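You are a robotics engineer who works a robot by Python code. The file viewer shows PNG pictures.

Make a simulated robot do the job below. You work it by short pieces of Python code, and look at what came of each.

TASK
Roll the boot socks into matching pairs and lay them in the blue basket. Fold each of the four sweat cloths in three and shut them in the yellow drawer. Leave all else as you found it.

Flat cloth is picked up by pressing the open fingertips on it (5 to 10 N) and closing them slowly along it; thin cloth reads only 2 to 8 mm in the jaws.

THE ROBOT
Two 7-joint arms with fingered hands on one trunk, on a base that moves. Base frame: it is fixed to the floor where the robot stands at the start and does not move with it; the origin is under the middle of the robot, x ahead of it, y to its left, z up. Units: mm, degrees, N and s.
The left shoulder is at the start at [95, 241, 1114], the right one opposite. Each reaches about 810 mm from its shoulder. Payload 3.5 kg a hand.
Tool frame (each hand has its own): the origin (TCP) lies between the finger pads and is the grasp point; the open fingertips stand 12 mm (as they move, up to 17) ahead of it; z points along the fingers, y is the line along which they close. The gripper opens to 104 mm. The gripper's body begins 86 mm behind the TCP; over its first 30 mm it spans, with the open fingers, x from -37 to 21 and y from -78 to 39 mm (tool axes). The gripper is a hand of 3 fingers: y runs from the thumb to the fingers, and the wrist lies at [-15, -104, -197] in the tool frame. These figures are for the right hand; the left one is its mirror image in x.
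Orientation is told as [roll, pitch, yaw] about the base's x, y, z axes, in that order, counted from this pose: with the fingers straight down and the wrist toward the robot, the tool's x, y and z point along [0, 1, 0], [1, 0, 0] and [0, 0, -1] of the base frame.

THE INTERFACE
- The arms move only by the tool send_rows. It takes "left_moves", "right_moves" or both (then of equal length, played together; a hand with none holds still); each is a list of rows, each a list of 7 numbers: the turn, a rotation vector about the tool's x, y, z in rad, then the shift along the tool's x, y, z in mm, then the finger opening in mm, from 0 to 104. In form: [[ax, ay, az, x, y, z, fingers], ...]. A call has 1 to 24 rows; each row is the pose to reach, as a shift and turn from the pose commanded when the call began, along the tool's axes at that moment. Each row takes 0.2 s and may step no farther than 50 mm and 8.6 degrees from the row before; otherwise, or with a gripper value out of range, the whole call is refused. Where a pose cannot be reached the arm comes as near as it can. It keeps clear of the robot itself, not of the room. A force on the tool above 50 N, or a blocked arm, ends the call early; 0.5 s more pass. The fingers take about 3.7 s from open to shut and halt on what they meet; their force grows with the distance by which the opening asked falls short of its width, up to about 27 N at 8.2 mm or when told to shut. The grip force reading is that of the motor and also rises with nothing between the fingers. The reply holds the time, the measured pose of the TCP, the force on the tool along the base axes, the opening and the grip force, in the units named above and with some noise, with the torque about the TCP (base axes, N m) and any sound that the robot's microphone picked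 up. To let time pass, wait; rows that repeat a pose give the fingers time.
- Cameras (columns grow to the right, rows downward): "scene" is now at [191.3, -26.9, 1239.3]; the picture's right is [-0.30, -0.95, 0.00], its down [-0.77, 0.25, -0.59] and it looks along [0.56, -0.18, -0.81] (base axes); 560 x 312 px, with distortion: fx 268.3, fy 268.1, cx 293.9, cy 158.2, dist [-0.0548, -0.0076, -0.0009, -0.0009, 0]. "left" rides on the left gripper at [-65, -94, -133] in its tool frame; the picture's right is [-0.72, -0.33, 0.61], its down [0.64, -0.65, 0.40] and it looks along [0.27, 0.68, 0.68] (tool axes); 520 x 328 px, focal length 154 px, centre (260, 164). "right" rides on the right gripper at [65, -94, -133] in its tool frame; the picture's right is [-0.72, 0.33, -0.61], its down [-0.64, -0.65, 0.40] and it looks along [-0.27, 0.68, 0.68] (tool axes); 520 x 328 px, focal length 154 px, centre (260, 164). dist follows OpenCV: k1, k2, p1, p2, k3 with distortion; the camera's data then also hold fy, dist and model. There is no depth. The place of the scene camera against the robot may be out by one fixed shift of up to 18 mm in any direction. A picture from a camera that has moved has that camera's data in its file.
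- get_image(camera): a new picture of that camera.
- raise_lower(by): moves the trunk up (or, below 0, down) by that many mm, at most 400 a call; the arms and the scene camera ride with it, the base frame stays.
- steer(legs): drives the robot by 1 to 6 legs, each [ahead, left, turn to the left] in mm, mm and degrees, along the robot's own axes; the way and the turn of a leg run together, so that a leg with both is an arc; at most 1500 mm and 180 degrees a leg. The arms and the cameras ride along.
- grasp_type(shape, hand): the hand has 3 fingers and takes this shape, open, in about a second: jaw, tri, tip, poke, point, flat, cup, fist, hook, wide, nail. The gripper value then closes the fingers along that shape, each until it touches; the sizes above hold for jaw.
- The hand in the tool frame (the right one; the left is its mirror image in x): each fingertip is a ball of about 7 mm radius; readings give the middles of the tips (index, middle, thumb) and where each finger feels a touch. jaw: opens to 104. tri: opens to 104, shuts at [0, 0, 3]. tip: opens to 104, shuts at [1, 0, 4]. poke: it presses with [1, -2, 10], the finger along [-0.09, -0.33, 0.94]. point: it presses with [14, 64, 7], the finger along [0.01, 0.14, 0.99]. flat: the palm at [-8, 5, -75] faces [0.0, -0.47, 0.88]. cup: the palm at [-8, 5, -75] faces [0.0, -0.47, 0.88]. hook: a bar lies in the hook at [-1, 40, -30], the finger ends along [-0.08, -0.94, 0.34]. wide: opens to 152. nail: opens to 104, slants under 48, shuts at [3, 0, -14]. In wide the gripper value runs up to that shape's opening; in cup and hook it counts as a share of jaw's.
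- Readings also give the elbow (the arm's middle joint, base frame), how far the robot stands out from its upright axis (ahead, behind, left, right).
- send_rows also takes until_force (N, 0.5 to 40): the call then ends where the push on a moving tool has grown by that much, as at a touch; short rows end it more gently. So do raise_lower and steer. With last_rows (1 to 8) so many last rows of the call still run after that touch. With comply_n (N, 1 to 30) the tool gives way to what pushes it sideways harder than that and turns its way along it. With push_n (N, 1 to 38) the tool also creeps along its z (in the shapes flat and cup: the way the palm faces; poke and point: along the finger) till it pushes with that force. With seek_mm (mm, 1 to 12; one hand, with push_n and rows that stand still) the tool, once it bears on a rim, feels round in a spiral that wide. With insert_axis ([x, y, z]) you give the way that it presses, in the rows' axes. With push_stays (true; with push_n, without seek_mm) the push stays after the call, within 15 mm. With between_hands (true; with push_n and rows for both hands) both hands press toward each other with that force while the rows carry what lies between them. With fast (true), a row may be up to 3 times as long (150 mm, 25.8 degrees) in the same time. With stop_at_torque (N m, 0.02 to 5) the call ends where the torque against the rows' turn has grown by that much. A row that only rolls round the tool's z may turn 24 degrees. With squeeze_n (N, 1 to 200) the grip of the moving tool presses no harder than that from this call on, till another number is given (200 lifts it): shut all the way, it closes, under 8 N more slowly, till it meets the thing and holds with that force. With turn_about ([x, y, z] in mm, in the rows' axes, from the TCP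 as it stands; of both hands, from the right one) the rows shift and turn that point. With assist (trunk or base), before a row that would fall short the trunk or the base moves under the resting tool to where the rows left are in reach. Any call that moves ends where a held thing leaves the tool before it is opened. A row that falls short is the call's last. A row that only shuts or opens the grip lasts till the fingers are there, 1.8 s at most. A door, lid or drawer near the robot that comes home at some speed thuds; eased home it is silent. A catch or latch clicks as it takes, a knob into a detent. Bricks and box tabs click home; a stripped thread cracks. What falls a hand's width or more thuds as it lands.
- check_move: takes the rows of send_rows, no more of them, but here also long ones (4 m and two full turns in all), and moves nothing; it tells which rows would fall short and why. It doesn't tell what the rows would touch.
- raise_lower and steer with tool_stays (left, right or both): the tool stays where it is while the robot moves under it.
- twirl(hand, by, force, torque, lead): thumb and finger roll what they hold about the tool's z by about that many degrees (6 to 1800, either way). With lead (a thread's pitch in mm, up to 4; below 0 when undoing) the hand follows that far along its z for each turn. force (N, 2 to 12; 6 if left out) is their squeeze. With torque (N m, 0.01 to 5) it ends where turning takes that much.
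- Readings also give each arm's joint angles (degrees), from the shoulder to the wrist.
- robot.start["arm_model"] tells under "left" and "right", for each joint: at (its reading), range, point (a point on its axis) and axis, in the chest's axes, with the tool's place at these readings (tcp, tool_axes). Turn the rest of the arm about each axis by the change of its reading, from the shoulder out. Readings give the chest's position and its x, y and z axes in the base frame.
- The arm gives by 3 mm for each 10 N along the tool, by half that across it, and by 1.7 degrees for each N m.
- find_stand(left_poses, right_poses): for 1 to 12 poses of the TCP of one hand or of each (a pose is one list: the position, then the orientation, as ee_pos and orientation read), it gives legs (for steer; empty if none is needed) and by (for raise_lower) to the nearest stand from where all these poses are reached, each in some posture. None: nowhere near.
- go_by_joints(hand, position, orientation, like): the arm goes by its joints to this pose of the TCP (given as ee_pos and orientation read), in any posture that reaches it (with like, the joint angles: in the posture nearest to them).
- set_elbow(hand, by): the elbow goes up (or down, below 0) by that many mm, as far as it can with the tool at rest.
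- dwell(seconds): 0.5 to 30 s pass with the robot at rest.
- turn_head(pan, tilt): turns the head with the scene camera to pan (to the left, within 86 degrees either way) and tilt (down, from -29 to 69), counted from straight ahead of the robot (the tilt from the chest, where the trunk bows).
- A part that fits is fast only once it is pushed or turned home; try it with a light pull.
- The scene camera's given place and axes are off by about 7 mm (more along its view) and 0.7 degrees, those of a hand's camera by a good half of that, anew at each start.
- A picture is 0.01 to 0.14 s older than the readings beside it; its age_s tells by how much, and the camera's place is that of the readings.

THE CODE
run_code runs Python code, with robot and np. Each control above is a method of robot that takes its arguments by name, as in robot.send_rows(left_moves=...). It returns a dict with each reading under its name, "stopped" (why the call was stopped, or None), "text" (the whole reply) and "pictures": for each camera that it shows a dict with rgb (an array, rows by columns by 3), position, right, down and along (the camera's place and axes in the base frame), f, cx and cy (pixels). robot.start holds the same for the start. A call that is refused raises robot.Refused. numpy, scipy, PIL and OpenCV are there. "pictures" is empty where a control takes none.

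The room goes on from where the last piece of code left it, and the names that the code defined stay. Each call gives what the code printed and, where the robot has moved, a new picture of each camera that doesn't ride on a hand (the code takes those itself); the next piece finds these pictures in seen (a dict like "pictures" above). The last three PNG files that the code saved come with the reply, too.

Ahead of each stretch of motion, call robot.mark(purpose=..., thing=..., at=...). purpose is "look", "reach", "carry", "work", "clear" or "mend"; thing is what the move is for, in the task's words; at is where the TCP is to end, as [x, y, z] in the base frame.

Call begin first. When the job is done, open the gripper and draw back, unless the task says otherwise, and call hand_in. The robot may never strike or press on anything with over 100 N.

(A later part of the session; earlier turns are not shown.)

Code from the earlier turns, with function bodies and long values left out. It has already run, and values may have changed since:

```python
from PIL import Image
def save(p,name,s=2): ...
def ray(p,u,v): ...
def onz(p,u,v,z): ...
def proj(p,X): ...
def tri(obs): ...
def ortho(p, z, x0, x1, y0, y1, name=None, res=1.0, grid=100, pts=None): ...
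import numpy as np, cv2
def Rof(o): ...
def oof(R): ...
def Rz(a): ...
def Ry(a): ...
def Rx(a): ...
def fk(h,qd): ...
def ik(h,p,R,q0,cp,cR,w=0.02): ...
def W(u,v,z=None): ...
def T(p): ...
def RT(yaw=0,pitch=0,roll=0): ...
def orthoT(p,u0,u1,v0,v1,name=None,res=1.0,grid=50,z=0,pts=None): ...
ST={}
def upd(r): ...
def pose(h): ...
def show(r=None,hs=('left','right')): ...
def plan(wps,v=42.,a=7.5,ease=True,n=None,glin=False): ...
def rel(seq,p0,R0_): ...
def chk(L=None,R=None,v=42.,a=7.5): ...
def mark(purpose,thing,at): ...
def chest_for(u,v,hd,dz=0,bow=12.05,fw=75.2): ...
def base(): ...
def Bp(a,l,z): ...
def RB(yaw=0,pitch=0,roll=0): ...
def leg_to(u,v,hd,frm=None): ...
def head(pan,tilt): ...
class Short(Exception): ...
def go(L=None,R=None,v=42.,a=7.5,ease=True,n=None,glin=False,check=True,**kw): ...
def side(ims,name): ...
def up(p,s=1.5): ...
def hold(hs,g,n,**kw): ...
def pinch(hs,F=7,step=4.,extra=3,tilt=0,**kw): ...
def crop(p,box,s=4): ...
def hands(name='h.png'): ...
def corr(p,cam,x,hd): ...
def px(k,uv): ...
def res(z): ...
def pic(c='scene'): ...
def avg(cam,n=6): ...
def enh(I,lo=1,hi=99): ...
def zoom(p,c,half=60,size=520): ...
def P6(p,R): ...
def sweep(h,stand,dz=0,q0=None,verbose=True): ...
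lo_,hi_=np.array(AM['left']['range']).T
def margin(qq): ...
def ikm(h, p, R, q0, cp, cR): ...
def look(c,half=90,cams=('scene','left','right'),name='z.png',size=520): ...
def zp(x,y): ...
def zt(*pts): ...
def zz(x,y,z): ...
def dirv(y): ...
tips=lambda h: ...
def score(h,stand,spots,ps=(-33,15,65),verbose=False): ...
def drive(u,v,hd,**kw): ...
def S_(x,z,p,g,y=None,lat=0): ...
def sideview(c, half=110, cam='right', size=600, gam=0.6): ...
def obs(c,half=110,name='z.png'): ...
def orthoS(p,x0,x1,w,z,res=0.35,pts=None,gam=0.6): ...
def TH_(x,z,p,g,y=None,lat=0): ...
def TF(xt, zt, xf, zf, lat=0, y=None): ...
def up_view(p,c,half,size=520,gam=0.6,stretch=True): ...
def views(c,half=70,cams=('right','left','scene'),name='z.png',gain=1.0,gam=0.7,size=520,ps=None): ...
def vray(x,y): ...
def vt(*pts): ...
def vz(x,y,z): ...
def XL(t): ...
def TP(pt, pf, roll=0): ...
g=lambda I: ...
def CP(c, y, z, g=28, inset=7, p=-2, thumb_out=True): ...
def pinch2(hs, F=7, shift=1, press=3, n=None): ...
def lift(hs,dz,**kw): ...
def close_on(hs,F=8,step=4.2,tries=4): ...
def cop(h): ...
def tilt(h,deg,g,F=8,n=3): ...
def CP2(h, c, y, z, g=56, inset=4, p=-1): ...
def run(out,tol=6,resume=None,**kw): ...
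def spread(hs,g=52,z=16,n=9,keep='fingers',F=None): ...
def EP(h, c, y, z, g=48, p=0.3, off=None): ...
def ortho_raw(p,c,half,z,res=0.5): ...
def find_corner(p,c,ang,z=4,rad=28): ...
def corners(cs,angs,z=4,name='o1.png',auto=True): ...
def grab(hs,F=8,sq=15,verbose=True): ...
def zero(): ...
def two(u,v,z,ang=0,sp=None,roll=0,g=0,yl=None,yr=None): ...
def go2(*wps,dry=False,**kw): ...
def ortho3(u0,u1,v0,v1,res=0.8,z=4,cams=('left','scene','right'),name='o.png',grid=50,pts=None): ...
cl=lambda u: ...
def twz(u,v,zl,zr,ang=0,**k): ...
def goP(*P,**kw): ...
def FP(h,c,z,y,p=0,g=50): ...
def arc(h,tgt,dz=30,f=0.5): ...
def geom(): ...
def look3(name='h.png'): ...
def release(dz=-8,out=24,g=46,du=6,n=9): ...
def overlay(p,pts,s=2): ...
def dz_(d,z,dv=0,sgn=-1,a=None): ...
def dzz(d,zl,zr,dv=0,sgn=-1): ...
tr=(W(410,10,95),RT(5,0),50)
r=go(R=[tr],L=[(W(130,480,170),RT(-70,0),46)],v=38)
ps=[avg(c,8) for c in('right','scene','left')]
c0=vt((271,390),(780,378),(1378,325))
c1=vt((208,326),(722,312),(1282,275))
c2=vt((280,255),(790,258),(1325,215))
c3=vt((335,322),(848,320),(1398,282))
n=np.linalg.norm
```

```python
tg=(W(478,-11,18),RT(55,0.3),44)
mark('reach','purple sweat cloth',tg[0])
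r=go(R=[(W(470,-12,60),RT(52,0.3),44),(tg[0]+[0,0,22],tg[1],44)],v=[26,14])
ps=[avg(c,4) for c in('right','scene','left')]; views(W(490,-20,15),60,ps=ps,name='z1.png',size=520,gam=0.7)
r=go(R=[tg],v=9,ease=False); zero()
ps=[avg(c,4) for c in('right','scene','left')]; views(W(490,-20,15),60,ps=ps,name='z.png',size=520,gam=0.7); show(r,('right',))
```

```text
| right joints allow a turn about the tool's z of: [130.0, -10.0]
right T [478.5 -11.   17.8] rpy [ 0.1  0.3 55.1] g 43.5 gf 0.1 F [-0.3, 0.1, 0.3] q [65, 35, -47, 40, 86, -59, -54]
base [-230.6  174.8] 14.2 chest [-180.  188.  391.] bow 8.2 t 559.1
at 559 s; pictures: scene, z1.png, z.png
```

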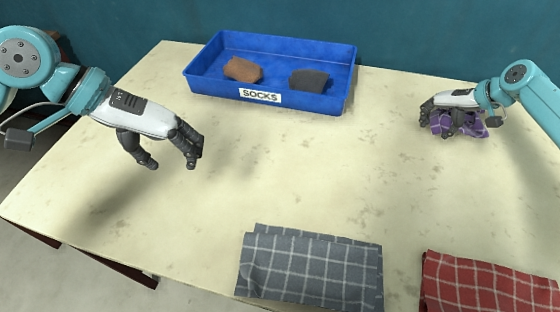

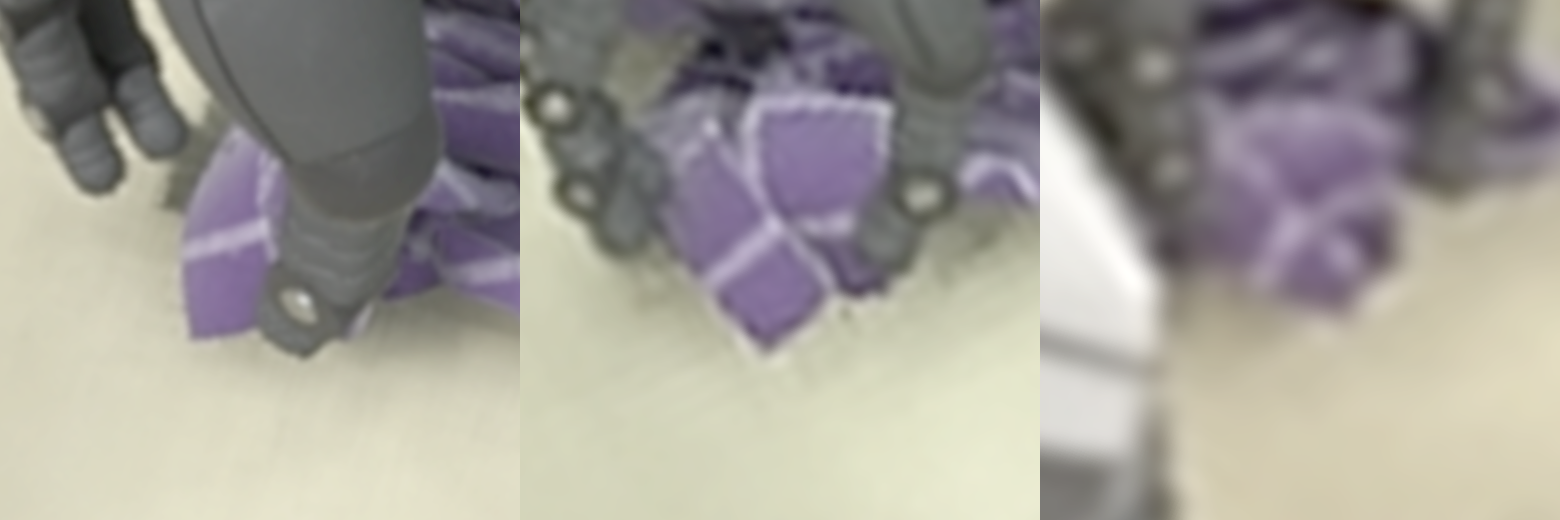

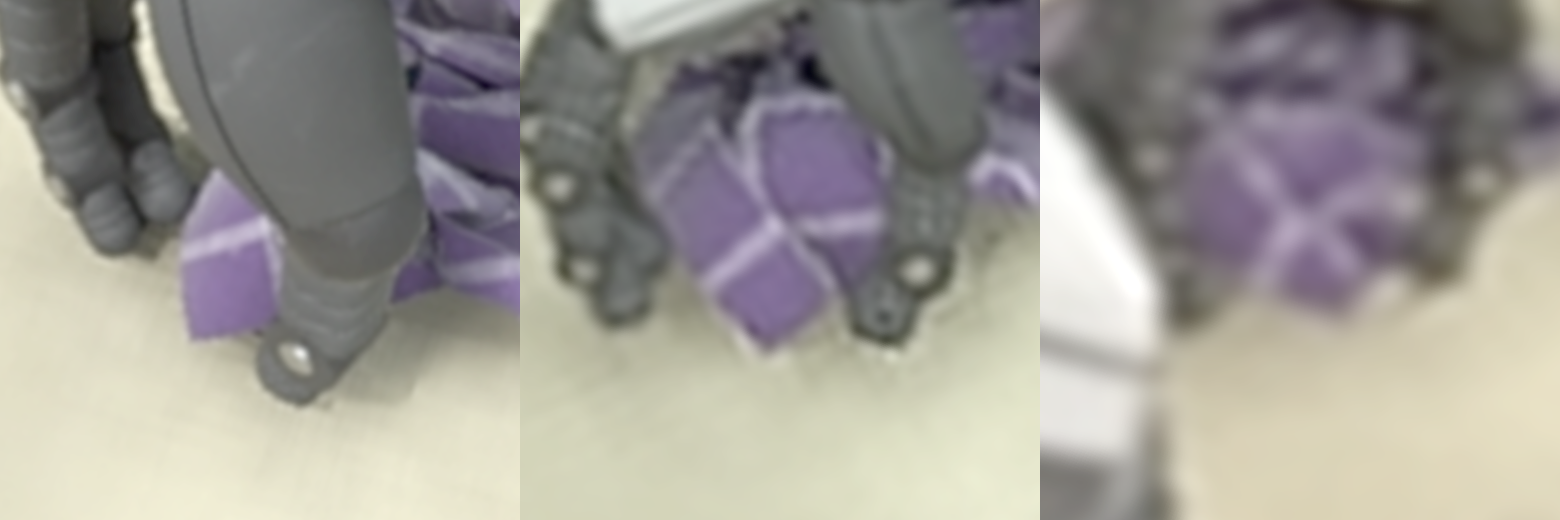

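```python
mark('work','purple sweat cloth',W(470,0,60))
tg=(W(480,-12,19),RT(55,0.3),0)
r=go(R=[tg],n=10,ease=False,glin=True,resume=True,squeeze_n=15); r=hold(('right',),0,2); show(r,('right',))
r=go(R=[(W(465,0,55),RT(55,0.3),0)],v=12,resume=True); show(r,('right',))
ps=[avg(c,4) for c in('right','scene','left')]; views(W(490,-20,35),80,ps=ps,name='z.png',size=520,gam=0.7)
```

```text
| left_mean force: [-0.5, -0.06, -0.16]
  | right_mean force: [-0.34, 0.22, -0.02]
  | right joints allow a turn about the tool's z of: [130.0, -10.0]
right T [479.8 -12.5  19. ] rpy [ 0.   0.3 55.1] g 9.6 gf 15.1 F [-0.6, 0.4, -0.3] q [66, 35, -47, 39, 86, -59, -54]
base [-230.6  174.8] 14.2 chest [-180.  188.  391.] bow 8.2 t 562.8
  | right joints allow a turn about the tool's z of: [140.0, -20.0]
right T [464.7   0.2  55.1] rpy [-0.2  0.4 55.1] g 9.6 gf 15.4 F [-0.3, 0.1, 0.1] q [65, 41, -50, 56, 84, -60, -42]
base [-230.6  174.8] 14.2 chest [-180.  188.  392.] bow 8.1 t 564.3
at 564 s; pictures: scene, z.png
```

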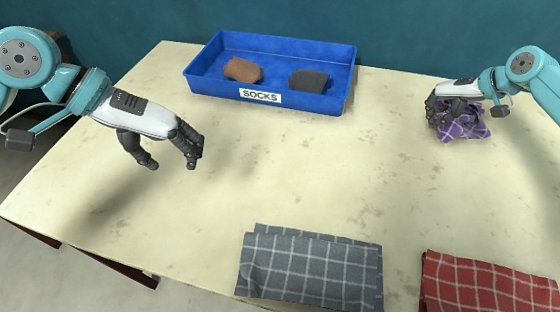

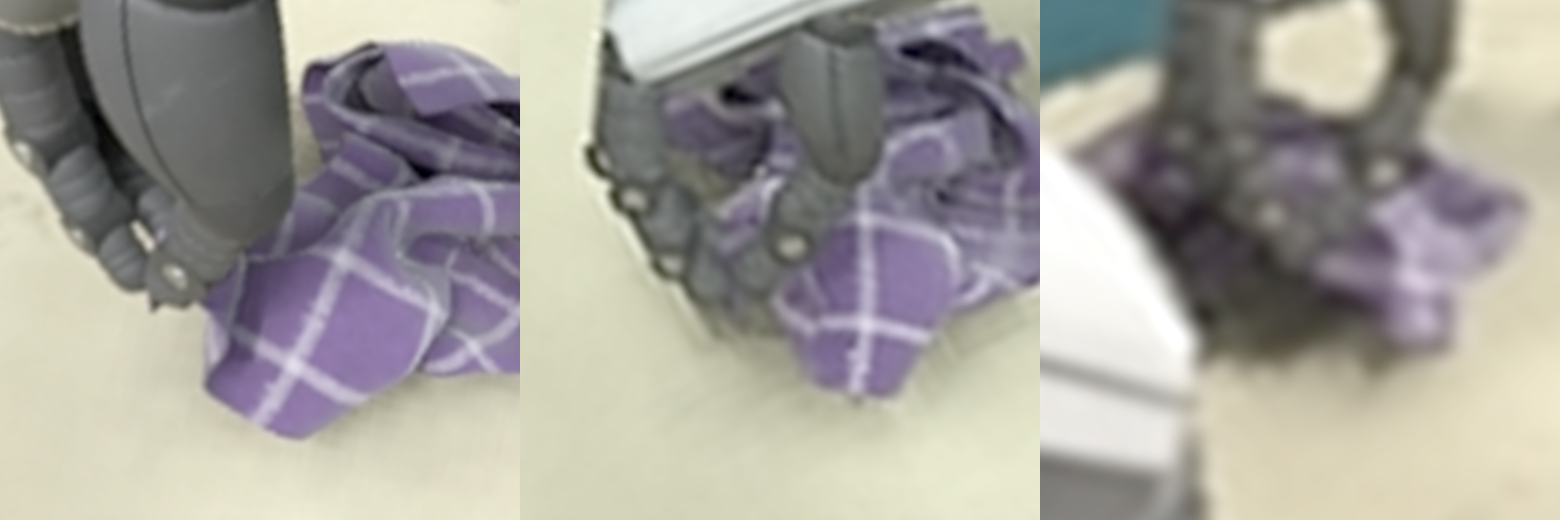

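```python
mark('work','purple sweat cloth',W(290,130,510))
wp=[(W(420,30,220),RT(60,0.3),0),(W(300,130,420),RT(75,0.3),0)]
r=go(R=wp,v=30,resume=True)
r=upd(robot.raise_lower(by=90)); show(r)
ps=[pic(c) for c in('left','scene','right')]; save(ps[1],'s.png',2)
side([Image.fromarray(p['rgb']).resize((780,492),Image.BICUBIC) for p in (ps[0],ps[2])],'h.png')
```

```text
left T [130.  480.  259.3] rpy [ -0.1   0.1 -69.7] g 43.2 gf 0.0 F [-0.7, 0.3, 0.3] q [52, 51, -38, 108, 94, -84, -39]
right T [300.5 130.4 508.7] rpy [ 0.   0.3 75. ] g 9.3 gf 15.1 F [0.2, -0.1, -0.2] q [92, 29, -35, 82, 86, -107, -10]
base [-230.5  174.9] 14.2 chest [-202.  183.  482.] bow 4.4 t 569.7
at 571 s; pictures: scene, s.png, h.png
```

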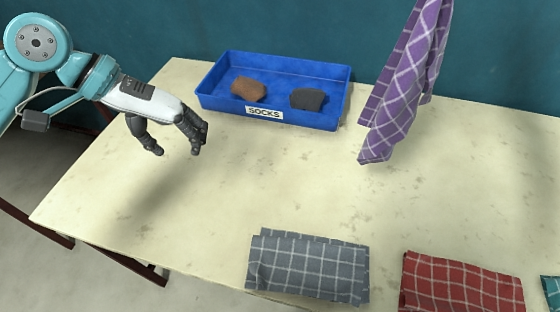

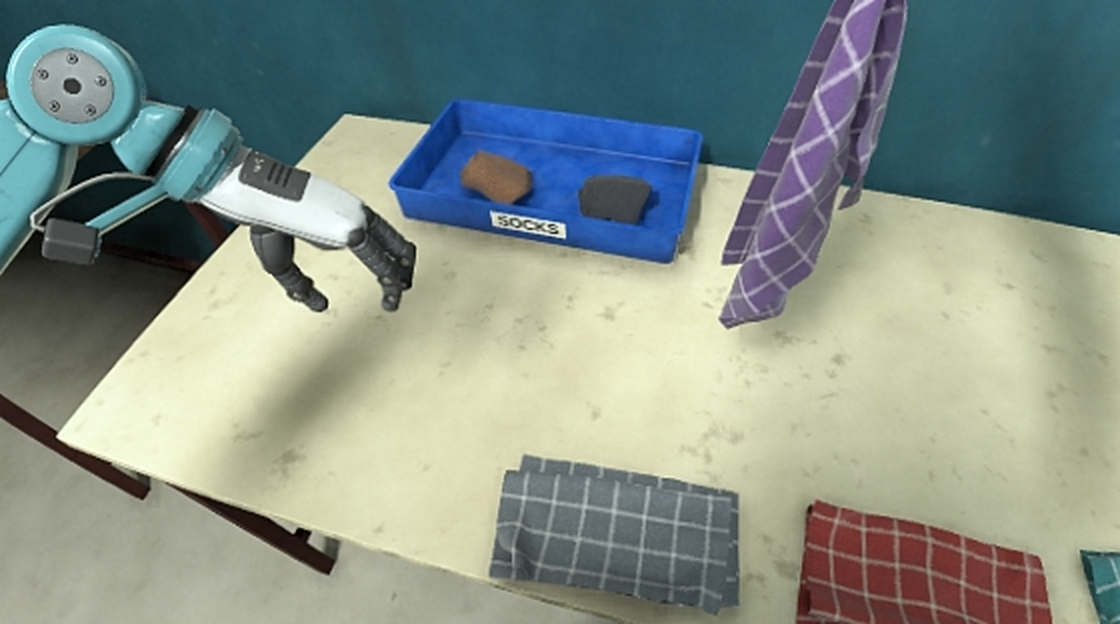

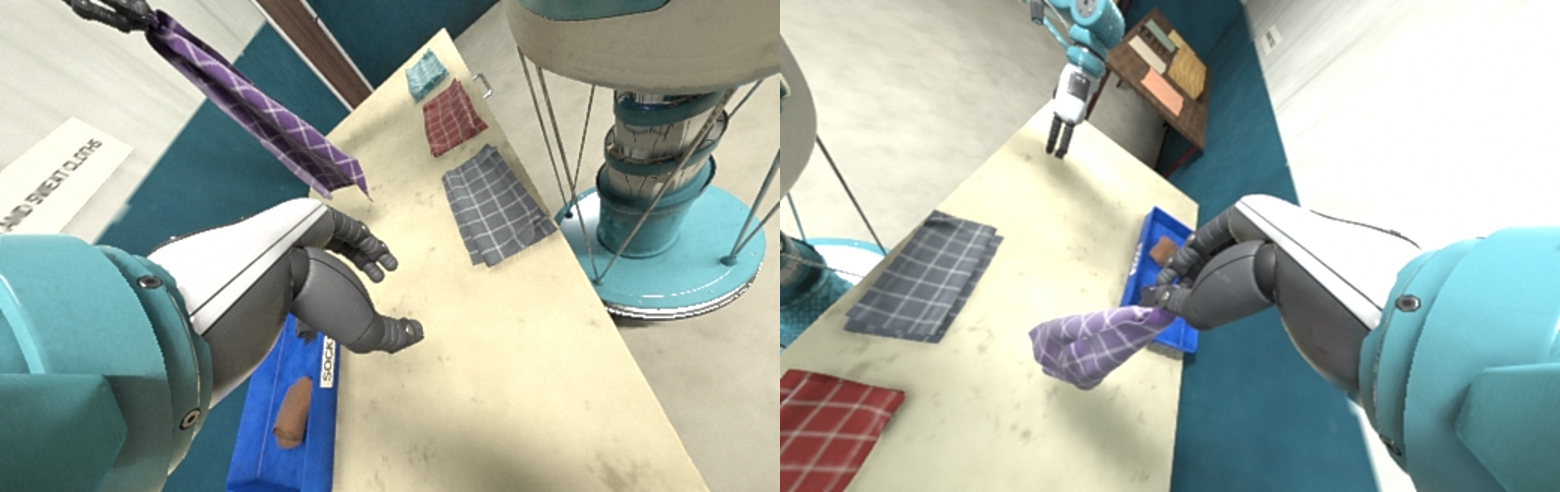

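```python
ps=[pic(c) for c in('left','scene','right')]
ps2=[pic(c) for c in('left','scene','right')]
views(W(310,125,230),230,ps=ps,name='z1.png',size=520,gam=0.7)
views(W(310,125,230),230,ps=ps2[:2],name='z.png',size=780,gam=0.7)
print(np.abs(ps[1]['rgb'].astype(int)-ps2[1]['rgb']).max(), ST['right_fingertips'])
```

```text
165 [[5.3, 9.5, 2.9], [-10.8, 9.0, 0.7], [1.4, -3.2, 0.5]]
at 575 s; pictures: z1.png, z.png
```

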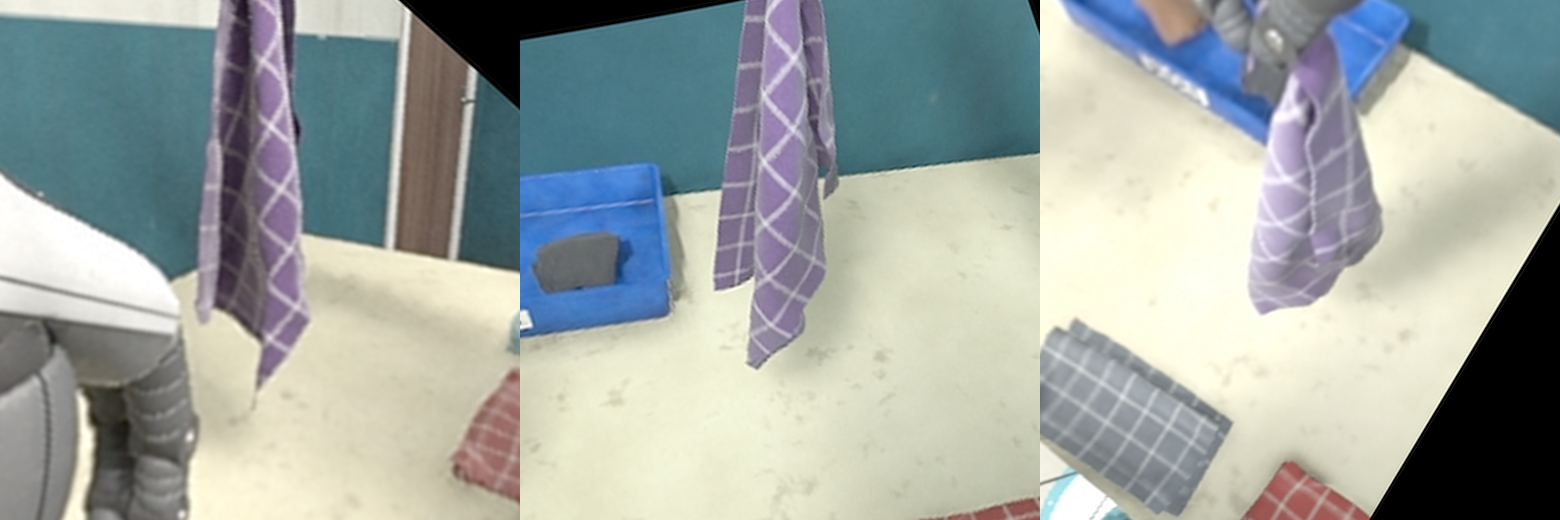

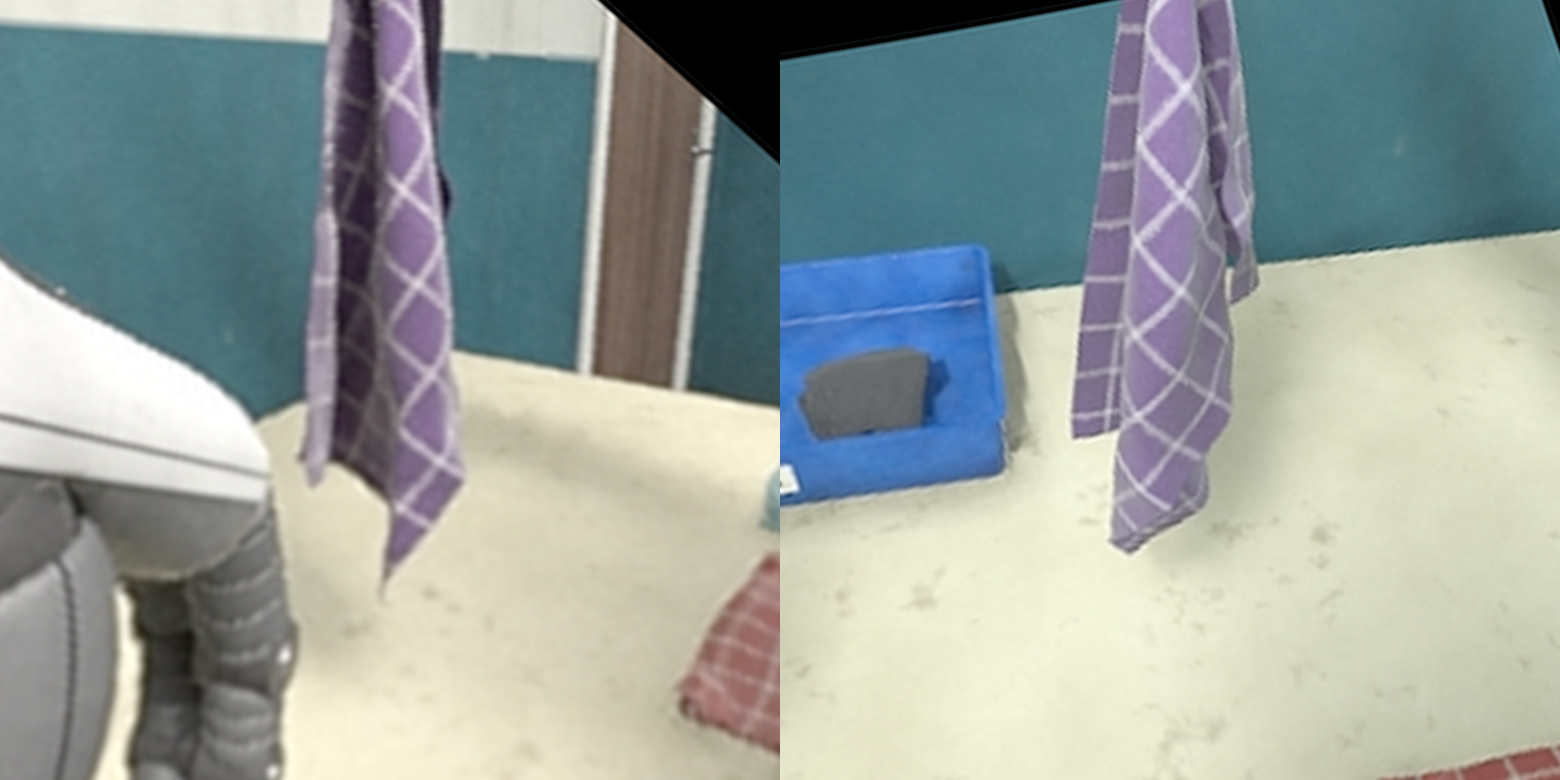

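```python
r=upd(robot.dwell(seconds=4)); print([l for l in r['text'].split('\n') if 'allow' in l])
ps=[avg(c,2) for c in('right','scene','left')]
views(W(310,110,290),110,ps=ps,name='z.png',size=520,gam=0.7)
side([Image.fromarray(ps[0]['rgb']).crop((140,160,300,290)).resize((960,780),Image.BICUBIC)],'h.png')
```

```text
[]
at 580 s; pictures: scene, z.png, h.png
```

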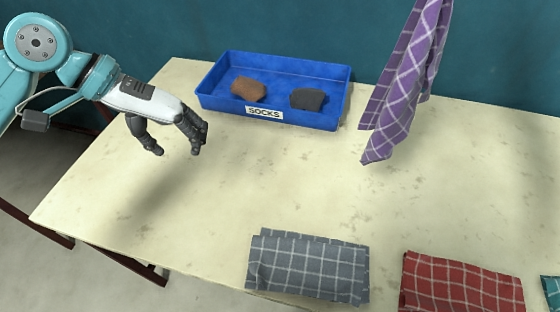

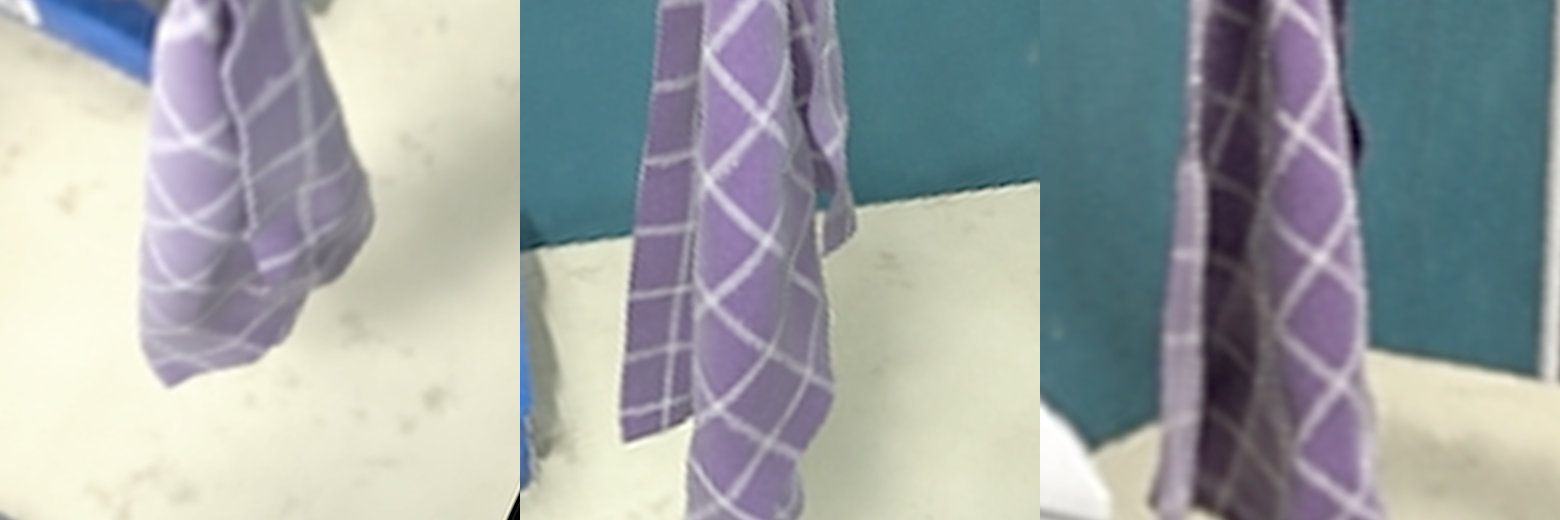

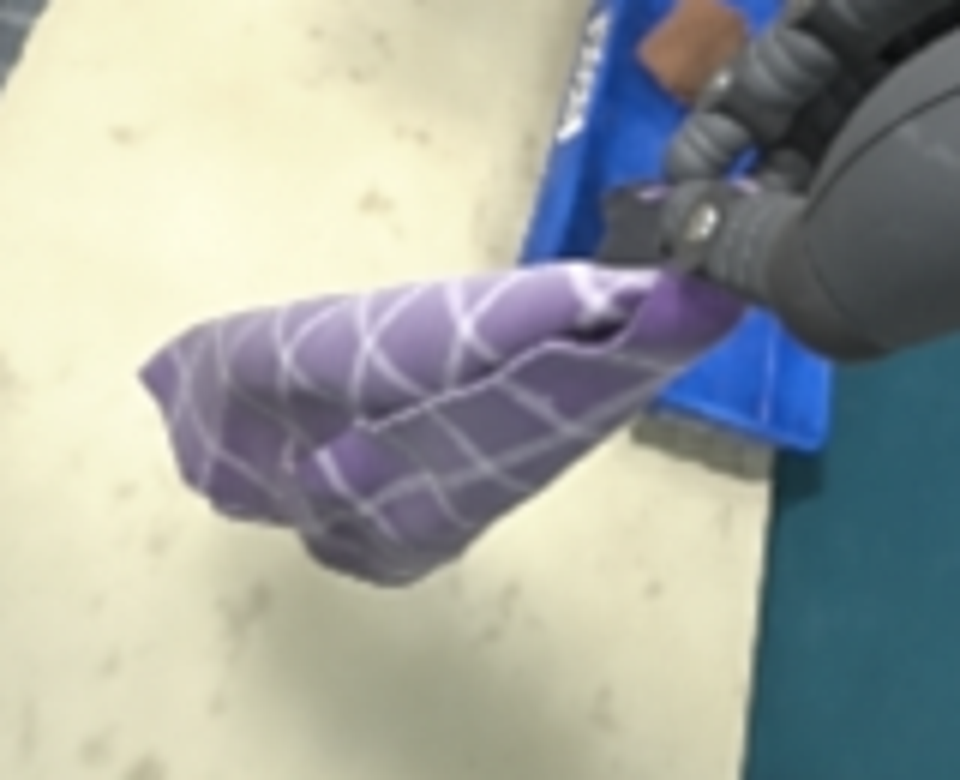

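```python
print(vt((268,293),(824,258)), vt((247,238),(833,190)), vt((240,160),(812,125)))
print('C',vt((624,441),(1165,520)))
tr=(W(300,135,508),RT(5,0.3),0)
pre=(W(245,205,262),RT(25,0,-78),40)
print(chk(L=[(W(190,350,262),RT(-20,0,-40),40),pre],R=[(W(300,132,508),RT(40,0.3),0),tr]))
cp=np.array(ST['chest position']); cRm=np.array(ST['chest axes']).T
for P_ in (pre,(W(285,125,255),RT(25,0,-78),40),(W(280,330,400),RT(0,0,-30),0)):
    q,e,_=ikm('left',P_[0],P_[1],np.array(ST['left_joint angles']),cp,cRm); print(q.round(),round(e,1))
q,e,_=ikm('right',tr[0],tr[1],np.array(ST['right_joint angles']),cp,cRm); print(q.round(),round(e,1)); print(lo_,hi_)
```

```text
(array([295.4,  97. , 300. ]), [2.1, 2.1]) (array([296.3, 101.8, 337.4]), [10.3, 10.3]) (array([310.2, 110. , 362.8]), [13.9, 13.9])
C (array([323.7, 183.1, 192.9]), [4.3, 4.3])
every row is in reach
left fingertips at the last pose, as now bent (base frame): [[894.0, 179.0, 1065.0], [893.0, 182.0, 1048.0], [835.0, 162.0, 1058.0]]
right fingertips at the last pose, as now bent (base frame): [[919.0, 103.0, 1302.0], [919.0, 87.0, 1304.0], [907.0, 100.0, 1305.0]]
[ 11.  -1. -31. 112.  18. -39.  69.] 0.0
[ 23.  -5. -44.  95.  -1. -32.  93.] 0.0
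[ 75.  24. -45.  97.  64. -81.  54.] 0.0
[127.  37. -90.  98.  84. -93.  69.] 0.0
[ -66.  -23. -147.    2. -164. -115. -172.] [170. 147. 147. 144. 164. 115. 172.]
at 580 s; pictures: scene
```

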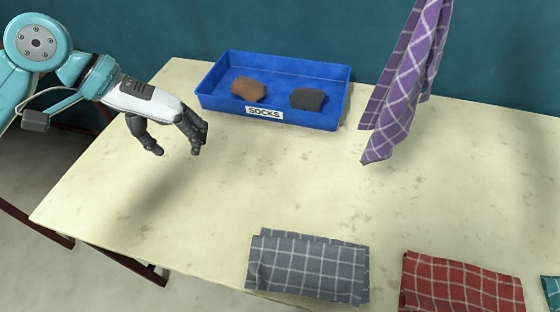

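```python
tr=(W(300,135,503),RT(5,0.3),0); pre=(W(235,235,280),RT(25,0,-78),40)
mark('reach','purple sweat cloth',W(270,135,280))
r=go(L=[(W(175,370,268),RT(-22,0,-40),40),pre],R=[(W(300,132,506),RT(40,0.3),0),tr],a=5.5,resume=True); show(r)
r=upd(robot.dwell(seconds=3))
ps=[avg(c,2) for c in('left','scene','right')]
views(W(285,135,300),110,ps=ps,name='z.png',size=520,gam=0.7); save(ps[1],'s.png',2)
```

```text
| left joints allow a turn about the tool's z of: [330.0, -50.0]
  | right joints allow a turn about the tool's z of: [90.0, -130.0]
left T [234.2 234.5 279.9] rpy [-78.3  -0.1  24.9] g 39.6 gf 0.0 F [0.0, 2.7, 1.0] q [15, 10, -33, 118, 18, -39, 81]
right T [299.7 135.3 503.1] rpy [-0.1  0.3  4.9] g 9.3 gf 15.5 F [0.0, 0.0, -0.1] q [115, 36, -75, 99, 76, -103, 68]
base [-230.6  174.9] 14.2 chest [-203.  182.  482.] bow 4.4 t 585.5
at 589 s; pictures: scene, z.png, s.png
```

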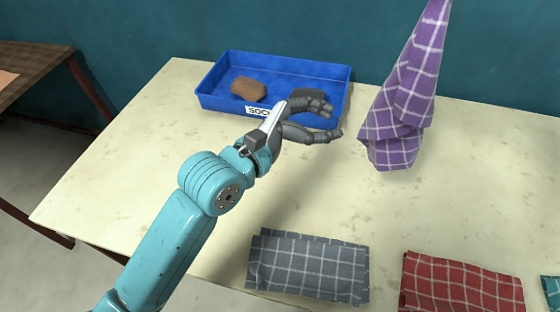

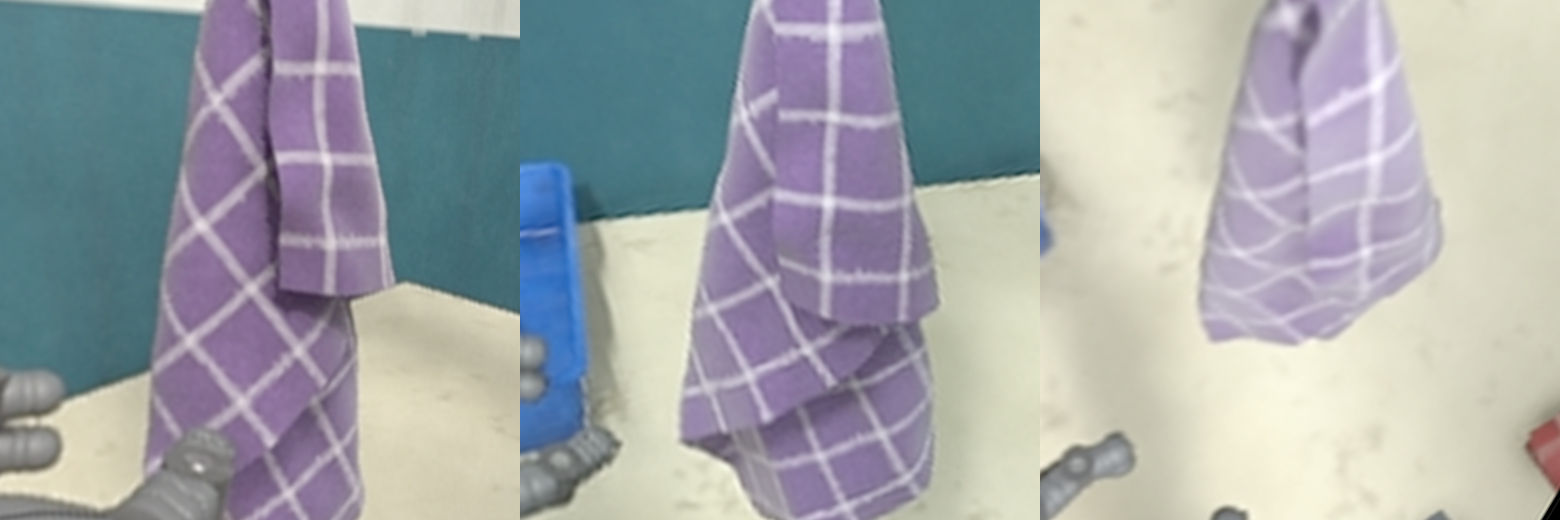

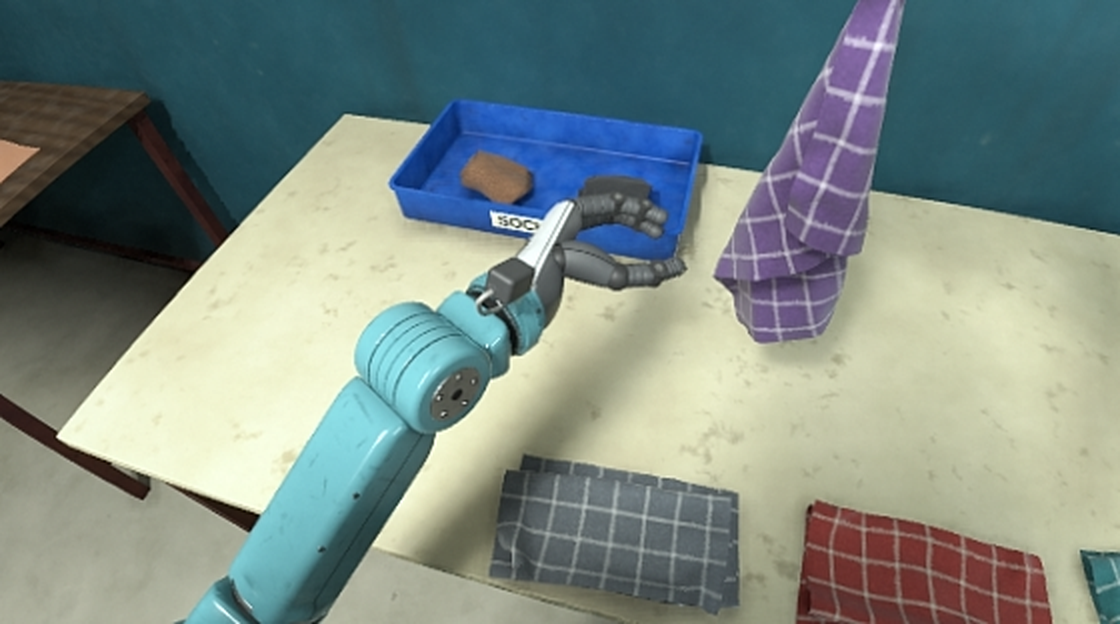

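```python
for nm,a,b in [('B',(281,291),(786,301)),('x11',(328,243),(829,278)),('x21',(321,160),(831,205)),('e1',(281,240),(780,258)),('e2',(275,158),(778,198)),('x12',(383,243),(906,276)),('bot1',(330,295),(826,320)),
               ('b1',(212,100),(742,115)),('b2',(200,225),(722,220)),('b3',(252,288),(779,283)),('b4',(188,343),(712,308)),('b5',(246,403),(752,378)),('b6',(300,352),(810,352))]:
    print(nm,vt(a,b))
ps=[avg(c,3) for c in('left','scene','right')]
views(W(275,125,300),50,ps=ps,name='z.png',size=520,gam=0.8)
```

```text
B (array([271.1, 135.4, 289.5]), [0.5, 0.5])
x11 (array([259.2, 120.4, 309.3]), [0.9, 0.9])
x21 (array([264.5, 119.6, 341.8]), [1.4, 1.4])
e1 (array([269.9, 137.8, 312.5]), [0.4, 0.4])
e2 (array([270.1, 139.5, 343.8]), [1.3, 1.3])
x12 (array([257.5,  87.8, 304.9]), [0.5, 0.5])
bot1 (array([257. , 121.3, 288.3]), [0.3, 0.3])
b1 (array([298. , 148.2, 365.2]), [0.6, 0.6])
b2 (array([295.7, 157.8, 316.7]), [0.2, 0.2])
b3 (array([288.8, 135.2, 285.7]), [1.1, 1.1])
b4 (array([300.1, 162.9, 265.3]), [0.2, 0.2])
b5 (array([278.2, 149.1, 240.5]), [0.0, 0.0])
b6 (array([270.2, 124.7, 259.3]), [0.2, 0.2])
at 589 s; pictures: z.png
```

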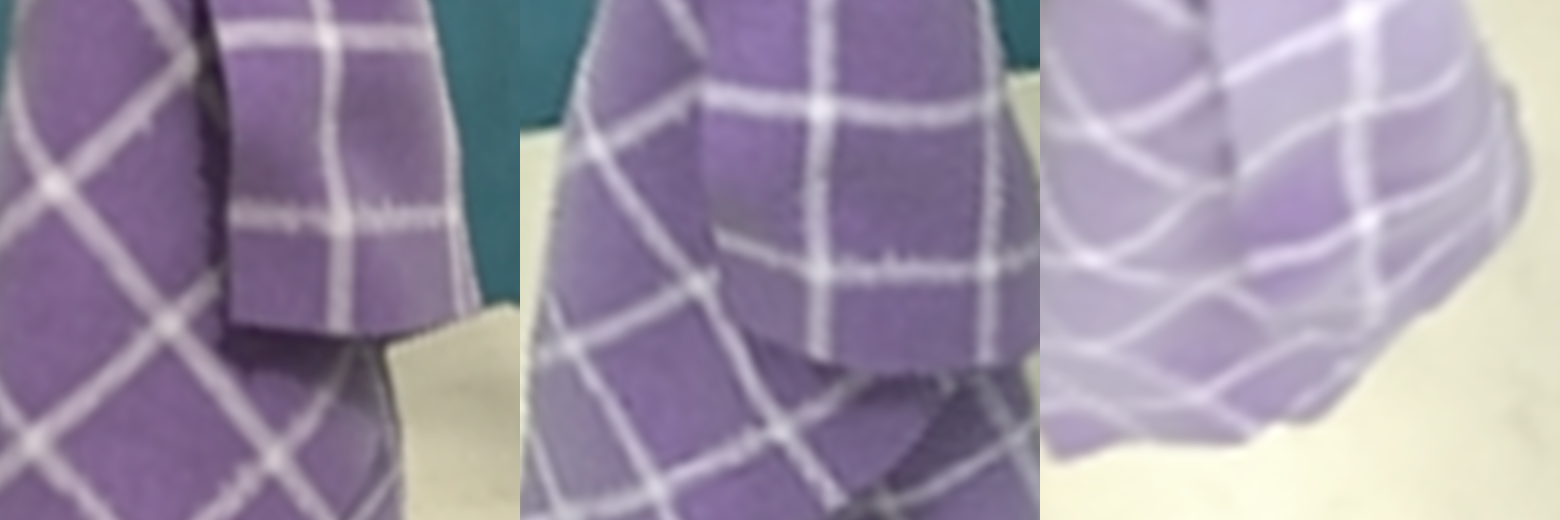

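```python
Rg=RT(0,0,-80)
mark('reach','purple sweat cloth',W(262,124,305))
r=go(L=[(W(258,200,312),Rg,24),(W(262,160,311),Rg,24)],v=[20,12],a=6); show(r,('left',)); print([t.round(1) for t in tips('left')])
ps=[avg(c,2) for c in('left','scene','right')]
views(W(275,135,300),55,ps=ps,name='z.png',size=520,gam=0.8)
```

```text
| left joints allow a turn about the tool's z of: [10.0, -130.0]
left T [261.6 159.9 311.1] rpy [-79.7   0.3  -0.1] g 25.2 gf 0.0 F [0.5, 4.0, 0.4] q [45, 15, -53, 96, 64, -28, 62]
base [-230.6  174.8] 14.2 chest [-203.  182.  482.] bow 4.4 t 590.8
[array([280. , 155.2, 317.1]), array([281. , 157.7, 299.2]), array([241.5, 157.1, 310.9])]
at 591 s; pictures: scene, z.png
```

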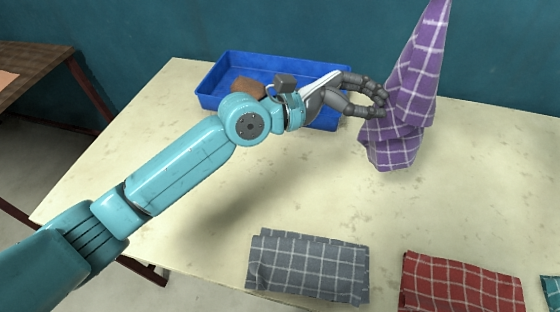

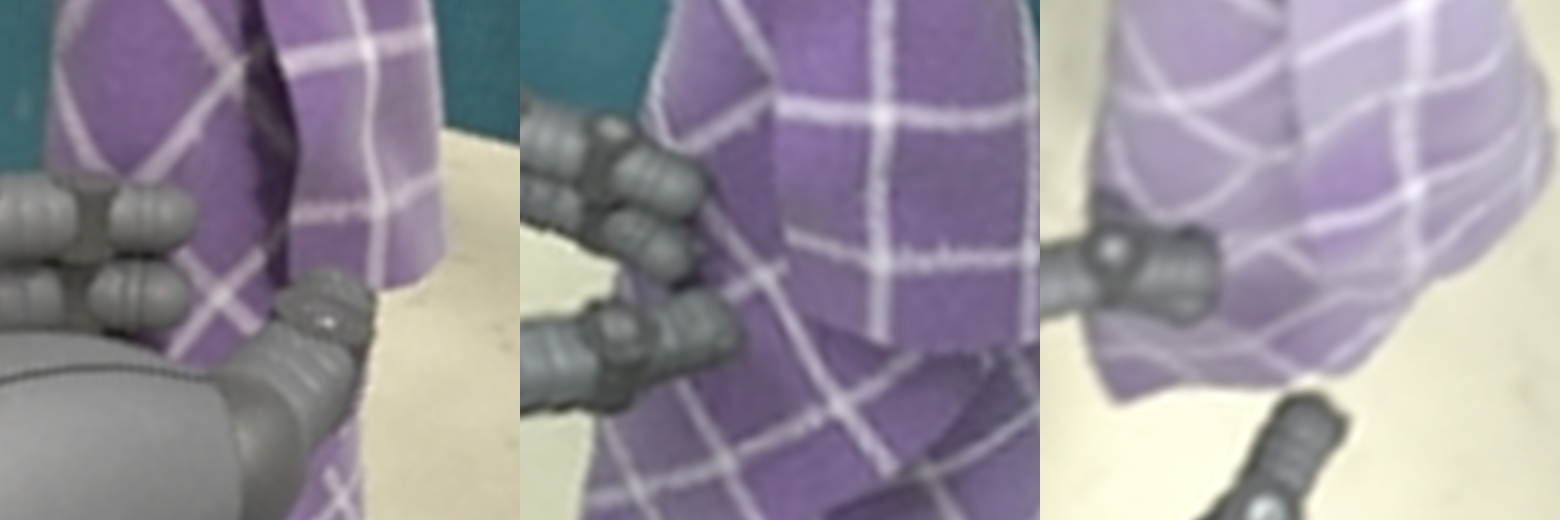

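```python
print('edge',vt((292,215),(786,235),(1312,232))); print('x11',vt((378,203),(881,262),(1413,190))); print('index',vt((172,207),(682,185),(1195,262)), tips('left')[0]); print('b3',vt((220,298),(764,274),(1272,245)))
```

```text
edge (array([273. , 131.8, 309.5]), [3.1, 2.7, 3.0])
x11 (array([266.2, 110.6, 305.8]), [4.7, 5.3, 5.3])
index (array([282.9, 154.3, 317.5]), [0.8, 0.6, 1.0]) [280.  155.2 317.1]
b3 (array([284.6, 136.3, 288.2]), [0.5, 0.6, 0.8])
at 591 s; pictures: none, as the robot has not moved
```

```python
r=go(L=[(W(264,140,308),Rg,24),(W(262,120,304),Rg,24)],v=9,ease=False); print([t.round(1) for t in tips('left')])
ps=[avg(c,2) for c in('left','scene','right')]
views(W(272,125,300),55,ps=ps,name='z.png',size=520,gam=0.8)
```

```text
[array([280.4, 114.7, 310.2]), array([281.6, 117.1, 292.4]), array([241.9, 116.6, 303.6])]
at 594 s; pictures: scene, z.png
```

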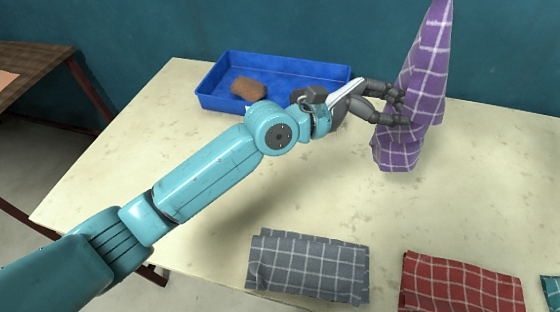

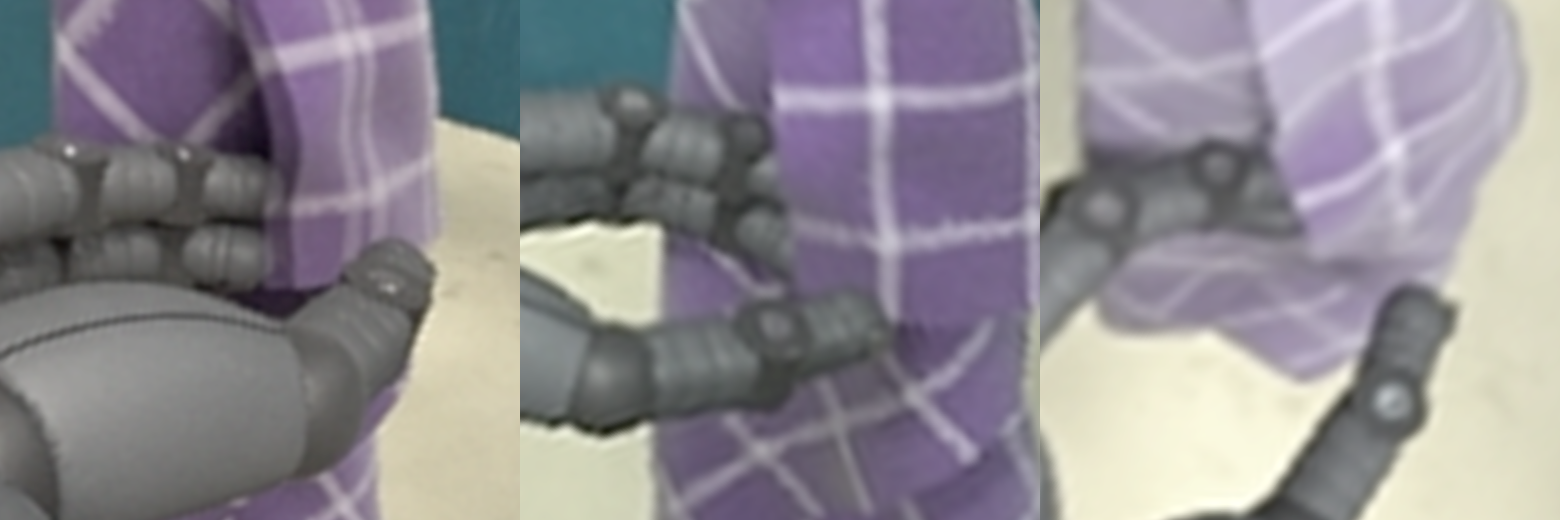

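```python
mark('work','purple sweat cloth',W(256,107,304))
r=go(L=[(W(256,107,304),Rg,24)],v=6,ease=False)
ps=[pic(c) for c in('left','scene','right')]; views(W(268,112,300),55,ps=ps,name='z1.png',size=520,gam=0.8)
r=go(L=[(W(260,105,304),Rg,0)],n=5,ease=False,glin=True,resume=True,squeeze_n=15); r=hold(('left',),0,2); show(r,('left',))
ps=[pic(c) for c in('left','scene','right')]; views(W(268,112,300),55,ps=ps,name='z.png',size=520,gam=0.8)
```

```text
| left_mean force: [-0.09, 3.62, 1.05]
  | right_mean force: [-0.17, 0.25, -0.16]
  | left joints allow a turn about the tool's z of: [10.0, -130.0]
left T [260.2 105.  304. ] rpy [-80.2   0.1   0. ] g 0.0 gf 14.6 F [-0.3, 3.9, 0.8] q [42, 6, -53, 92, 54, -28, 66]
base [-230.6  174.8] 14.2 chest [-203.  182.  482.] bow 4.4 t 597.7
at 599 s; pictures: scene, z1.png, z.png
```

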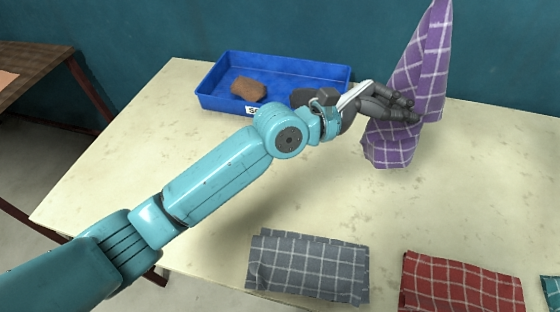

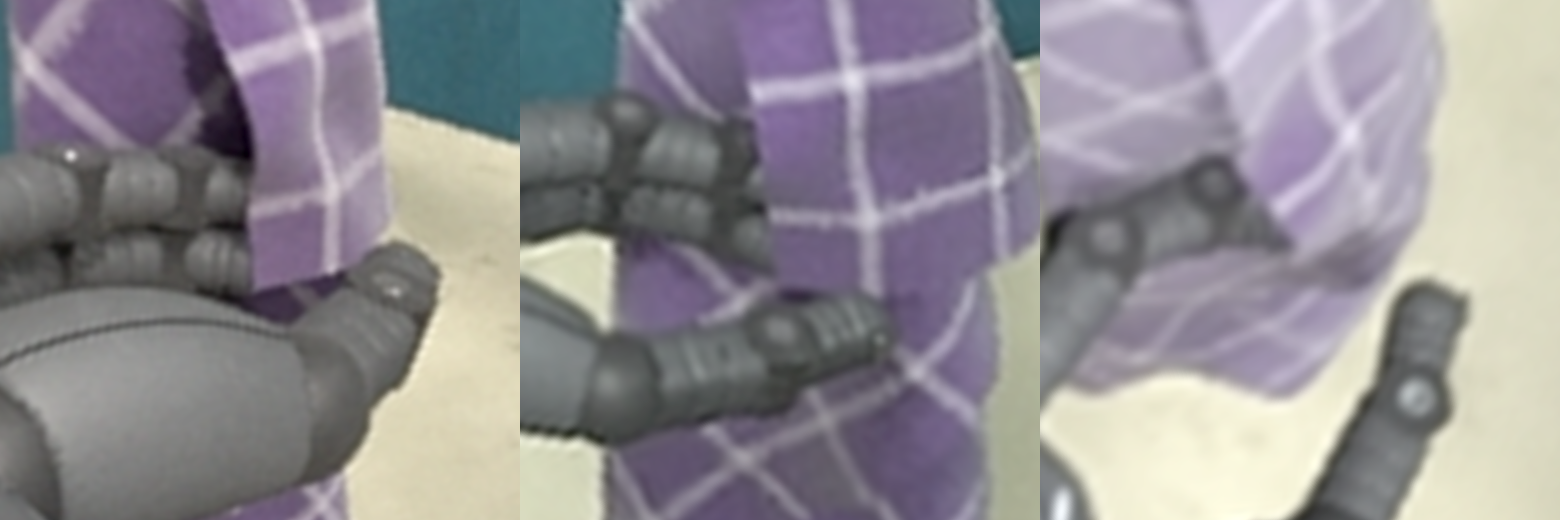

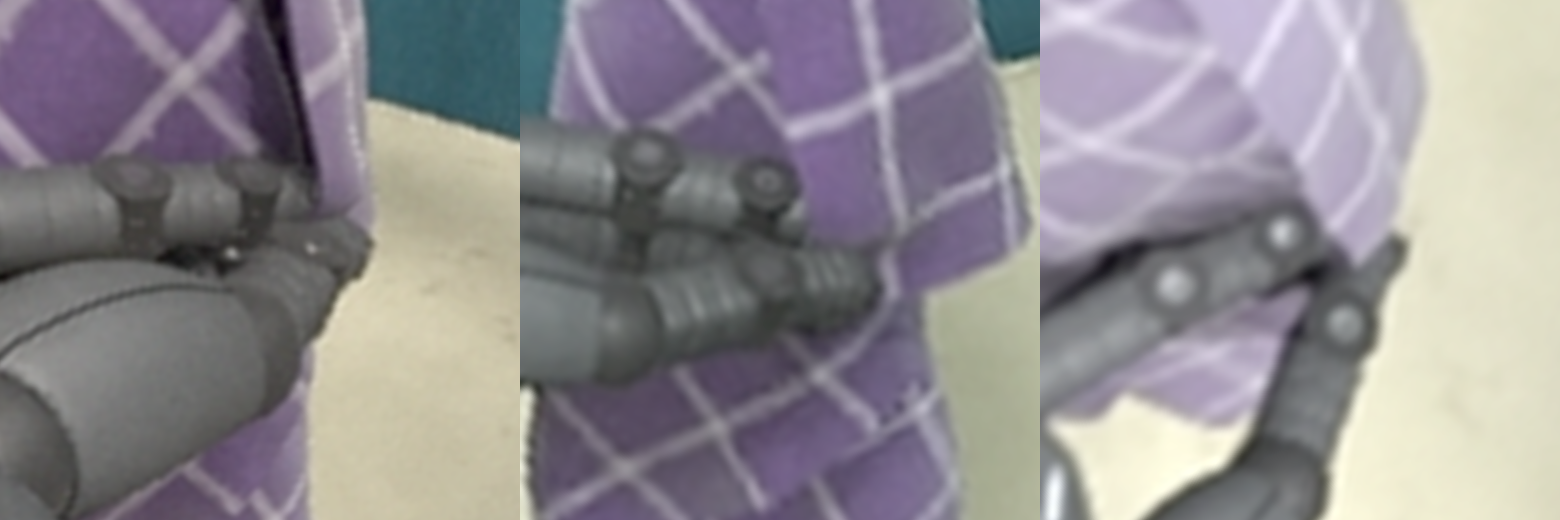

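```python
r=go(L=[(W(255,150,315),RT(0,0,-72),0),(W(260,215,345),RT(0,0,-58),0)],v=16,resume=True); show(r)
ps=[pic(c) for c in('left','scene','right')]; views(W(275,190,370),130,ps=ps,name='z.png',size=520,gam=0.8); save(ps[1],'s.png',2)
```

```text
| left joints allow a turn about the tool's z of: [120.0, -140.0]
left T [259.7 215.1 345.5] rpy [-57.6  -0.1   0.2] g 0.0 gf 15.2 F [0.2, 2.1, 0.9] q [57, 21, -50, 105, 57, -54, 70]
right T [299.9 135.6 502.9] rpy [-0.1  0.3  5. ] g 9.3 gf 14.9 F [-0.3, 0.5, -0.2] q [115, 36, -75, 99, 76, -102, 68]
base [-230.6  174.9] 14.2 chest [-203.  183.  482.] bow 4.4 t 601.1
at 602 s; pictures: scene, z.png, s.png
```

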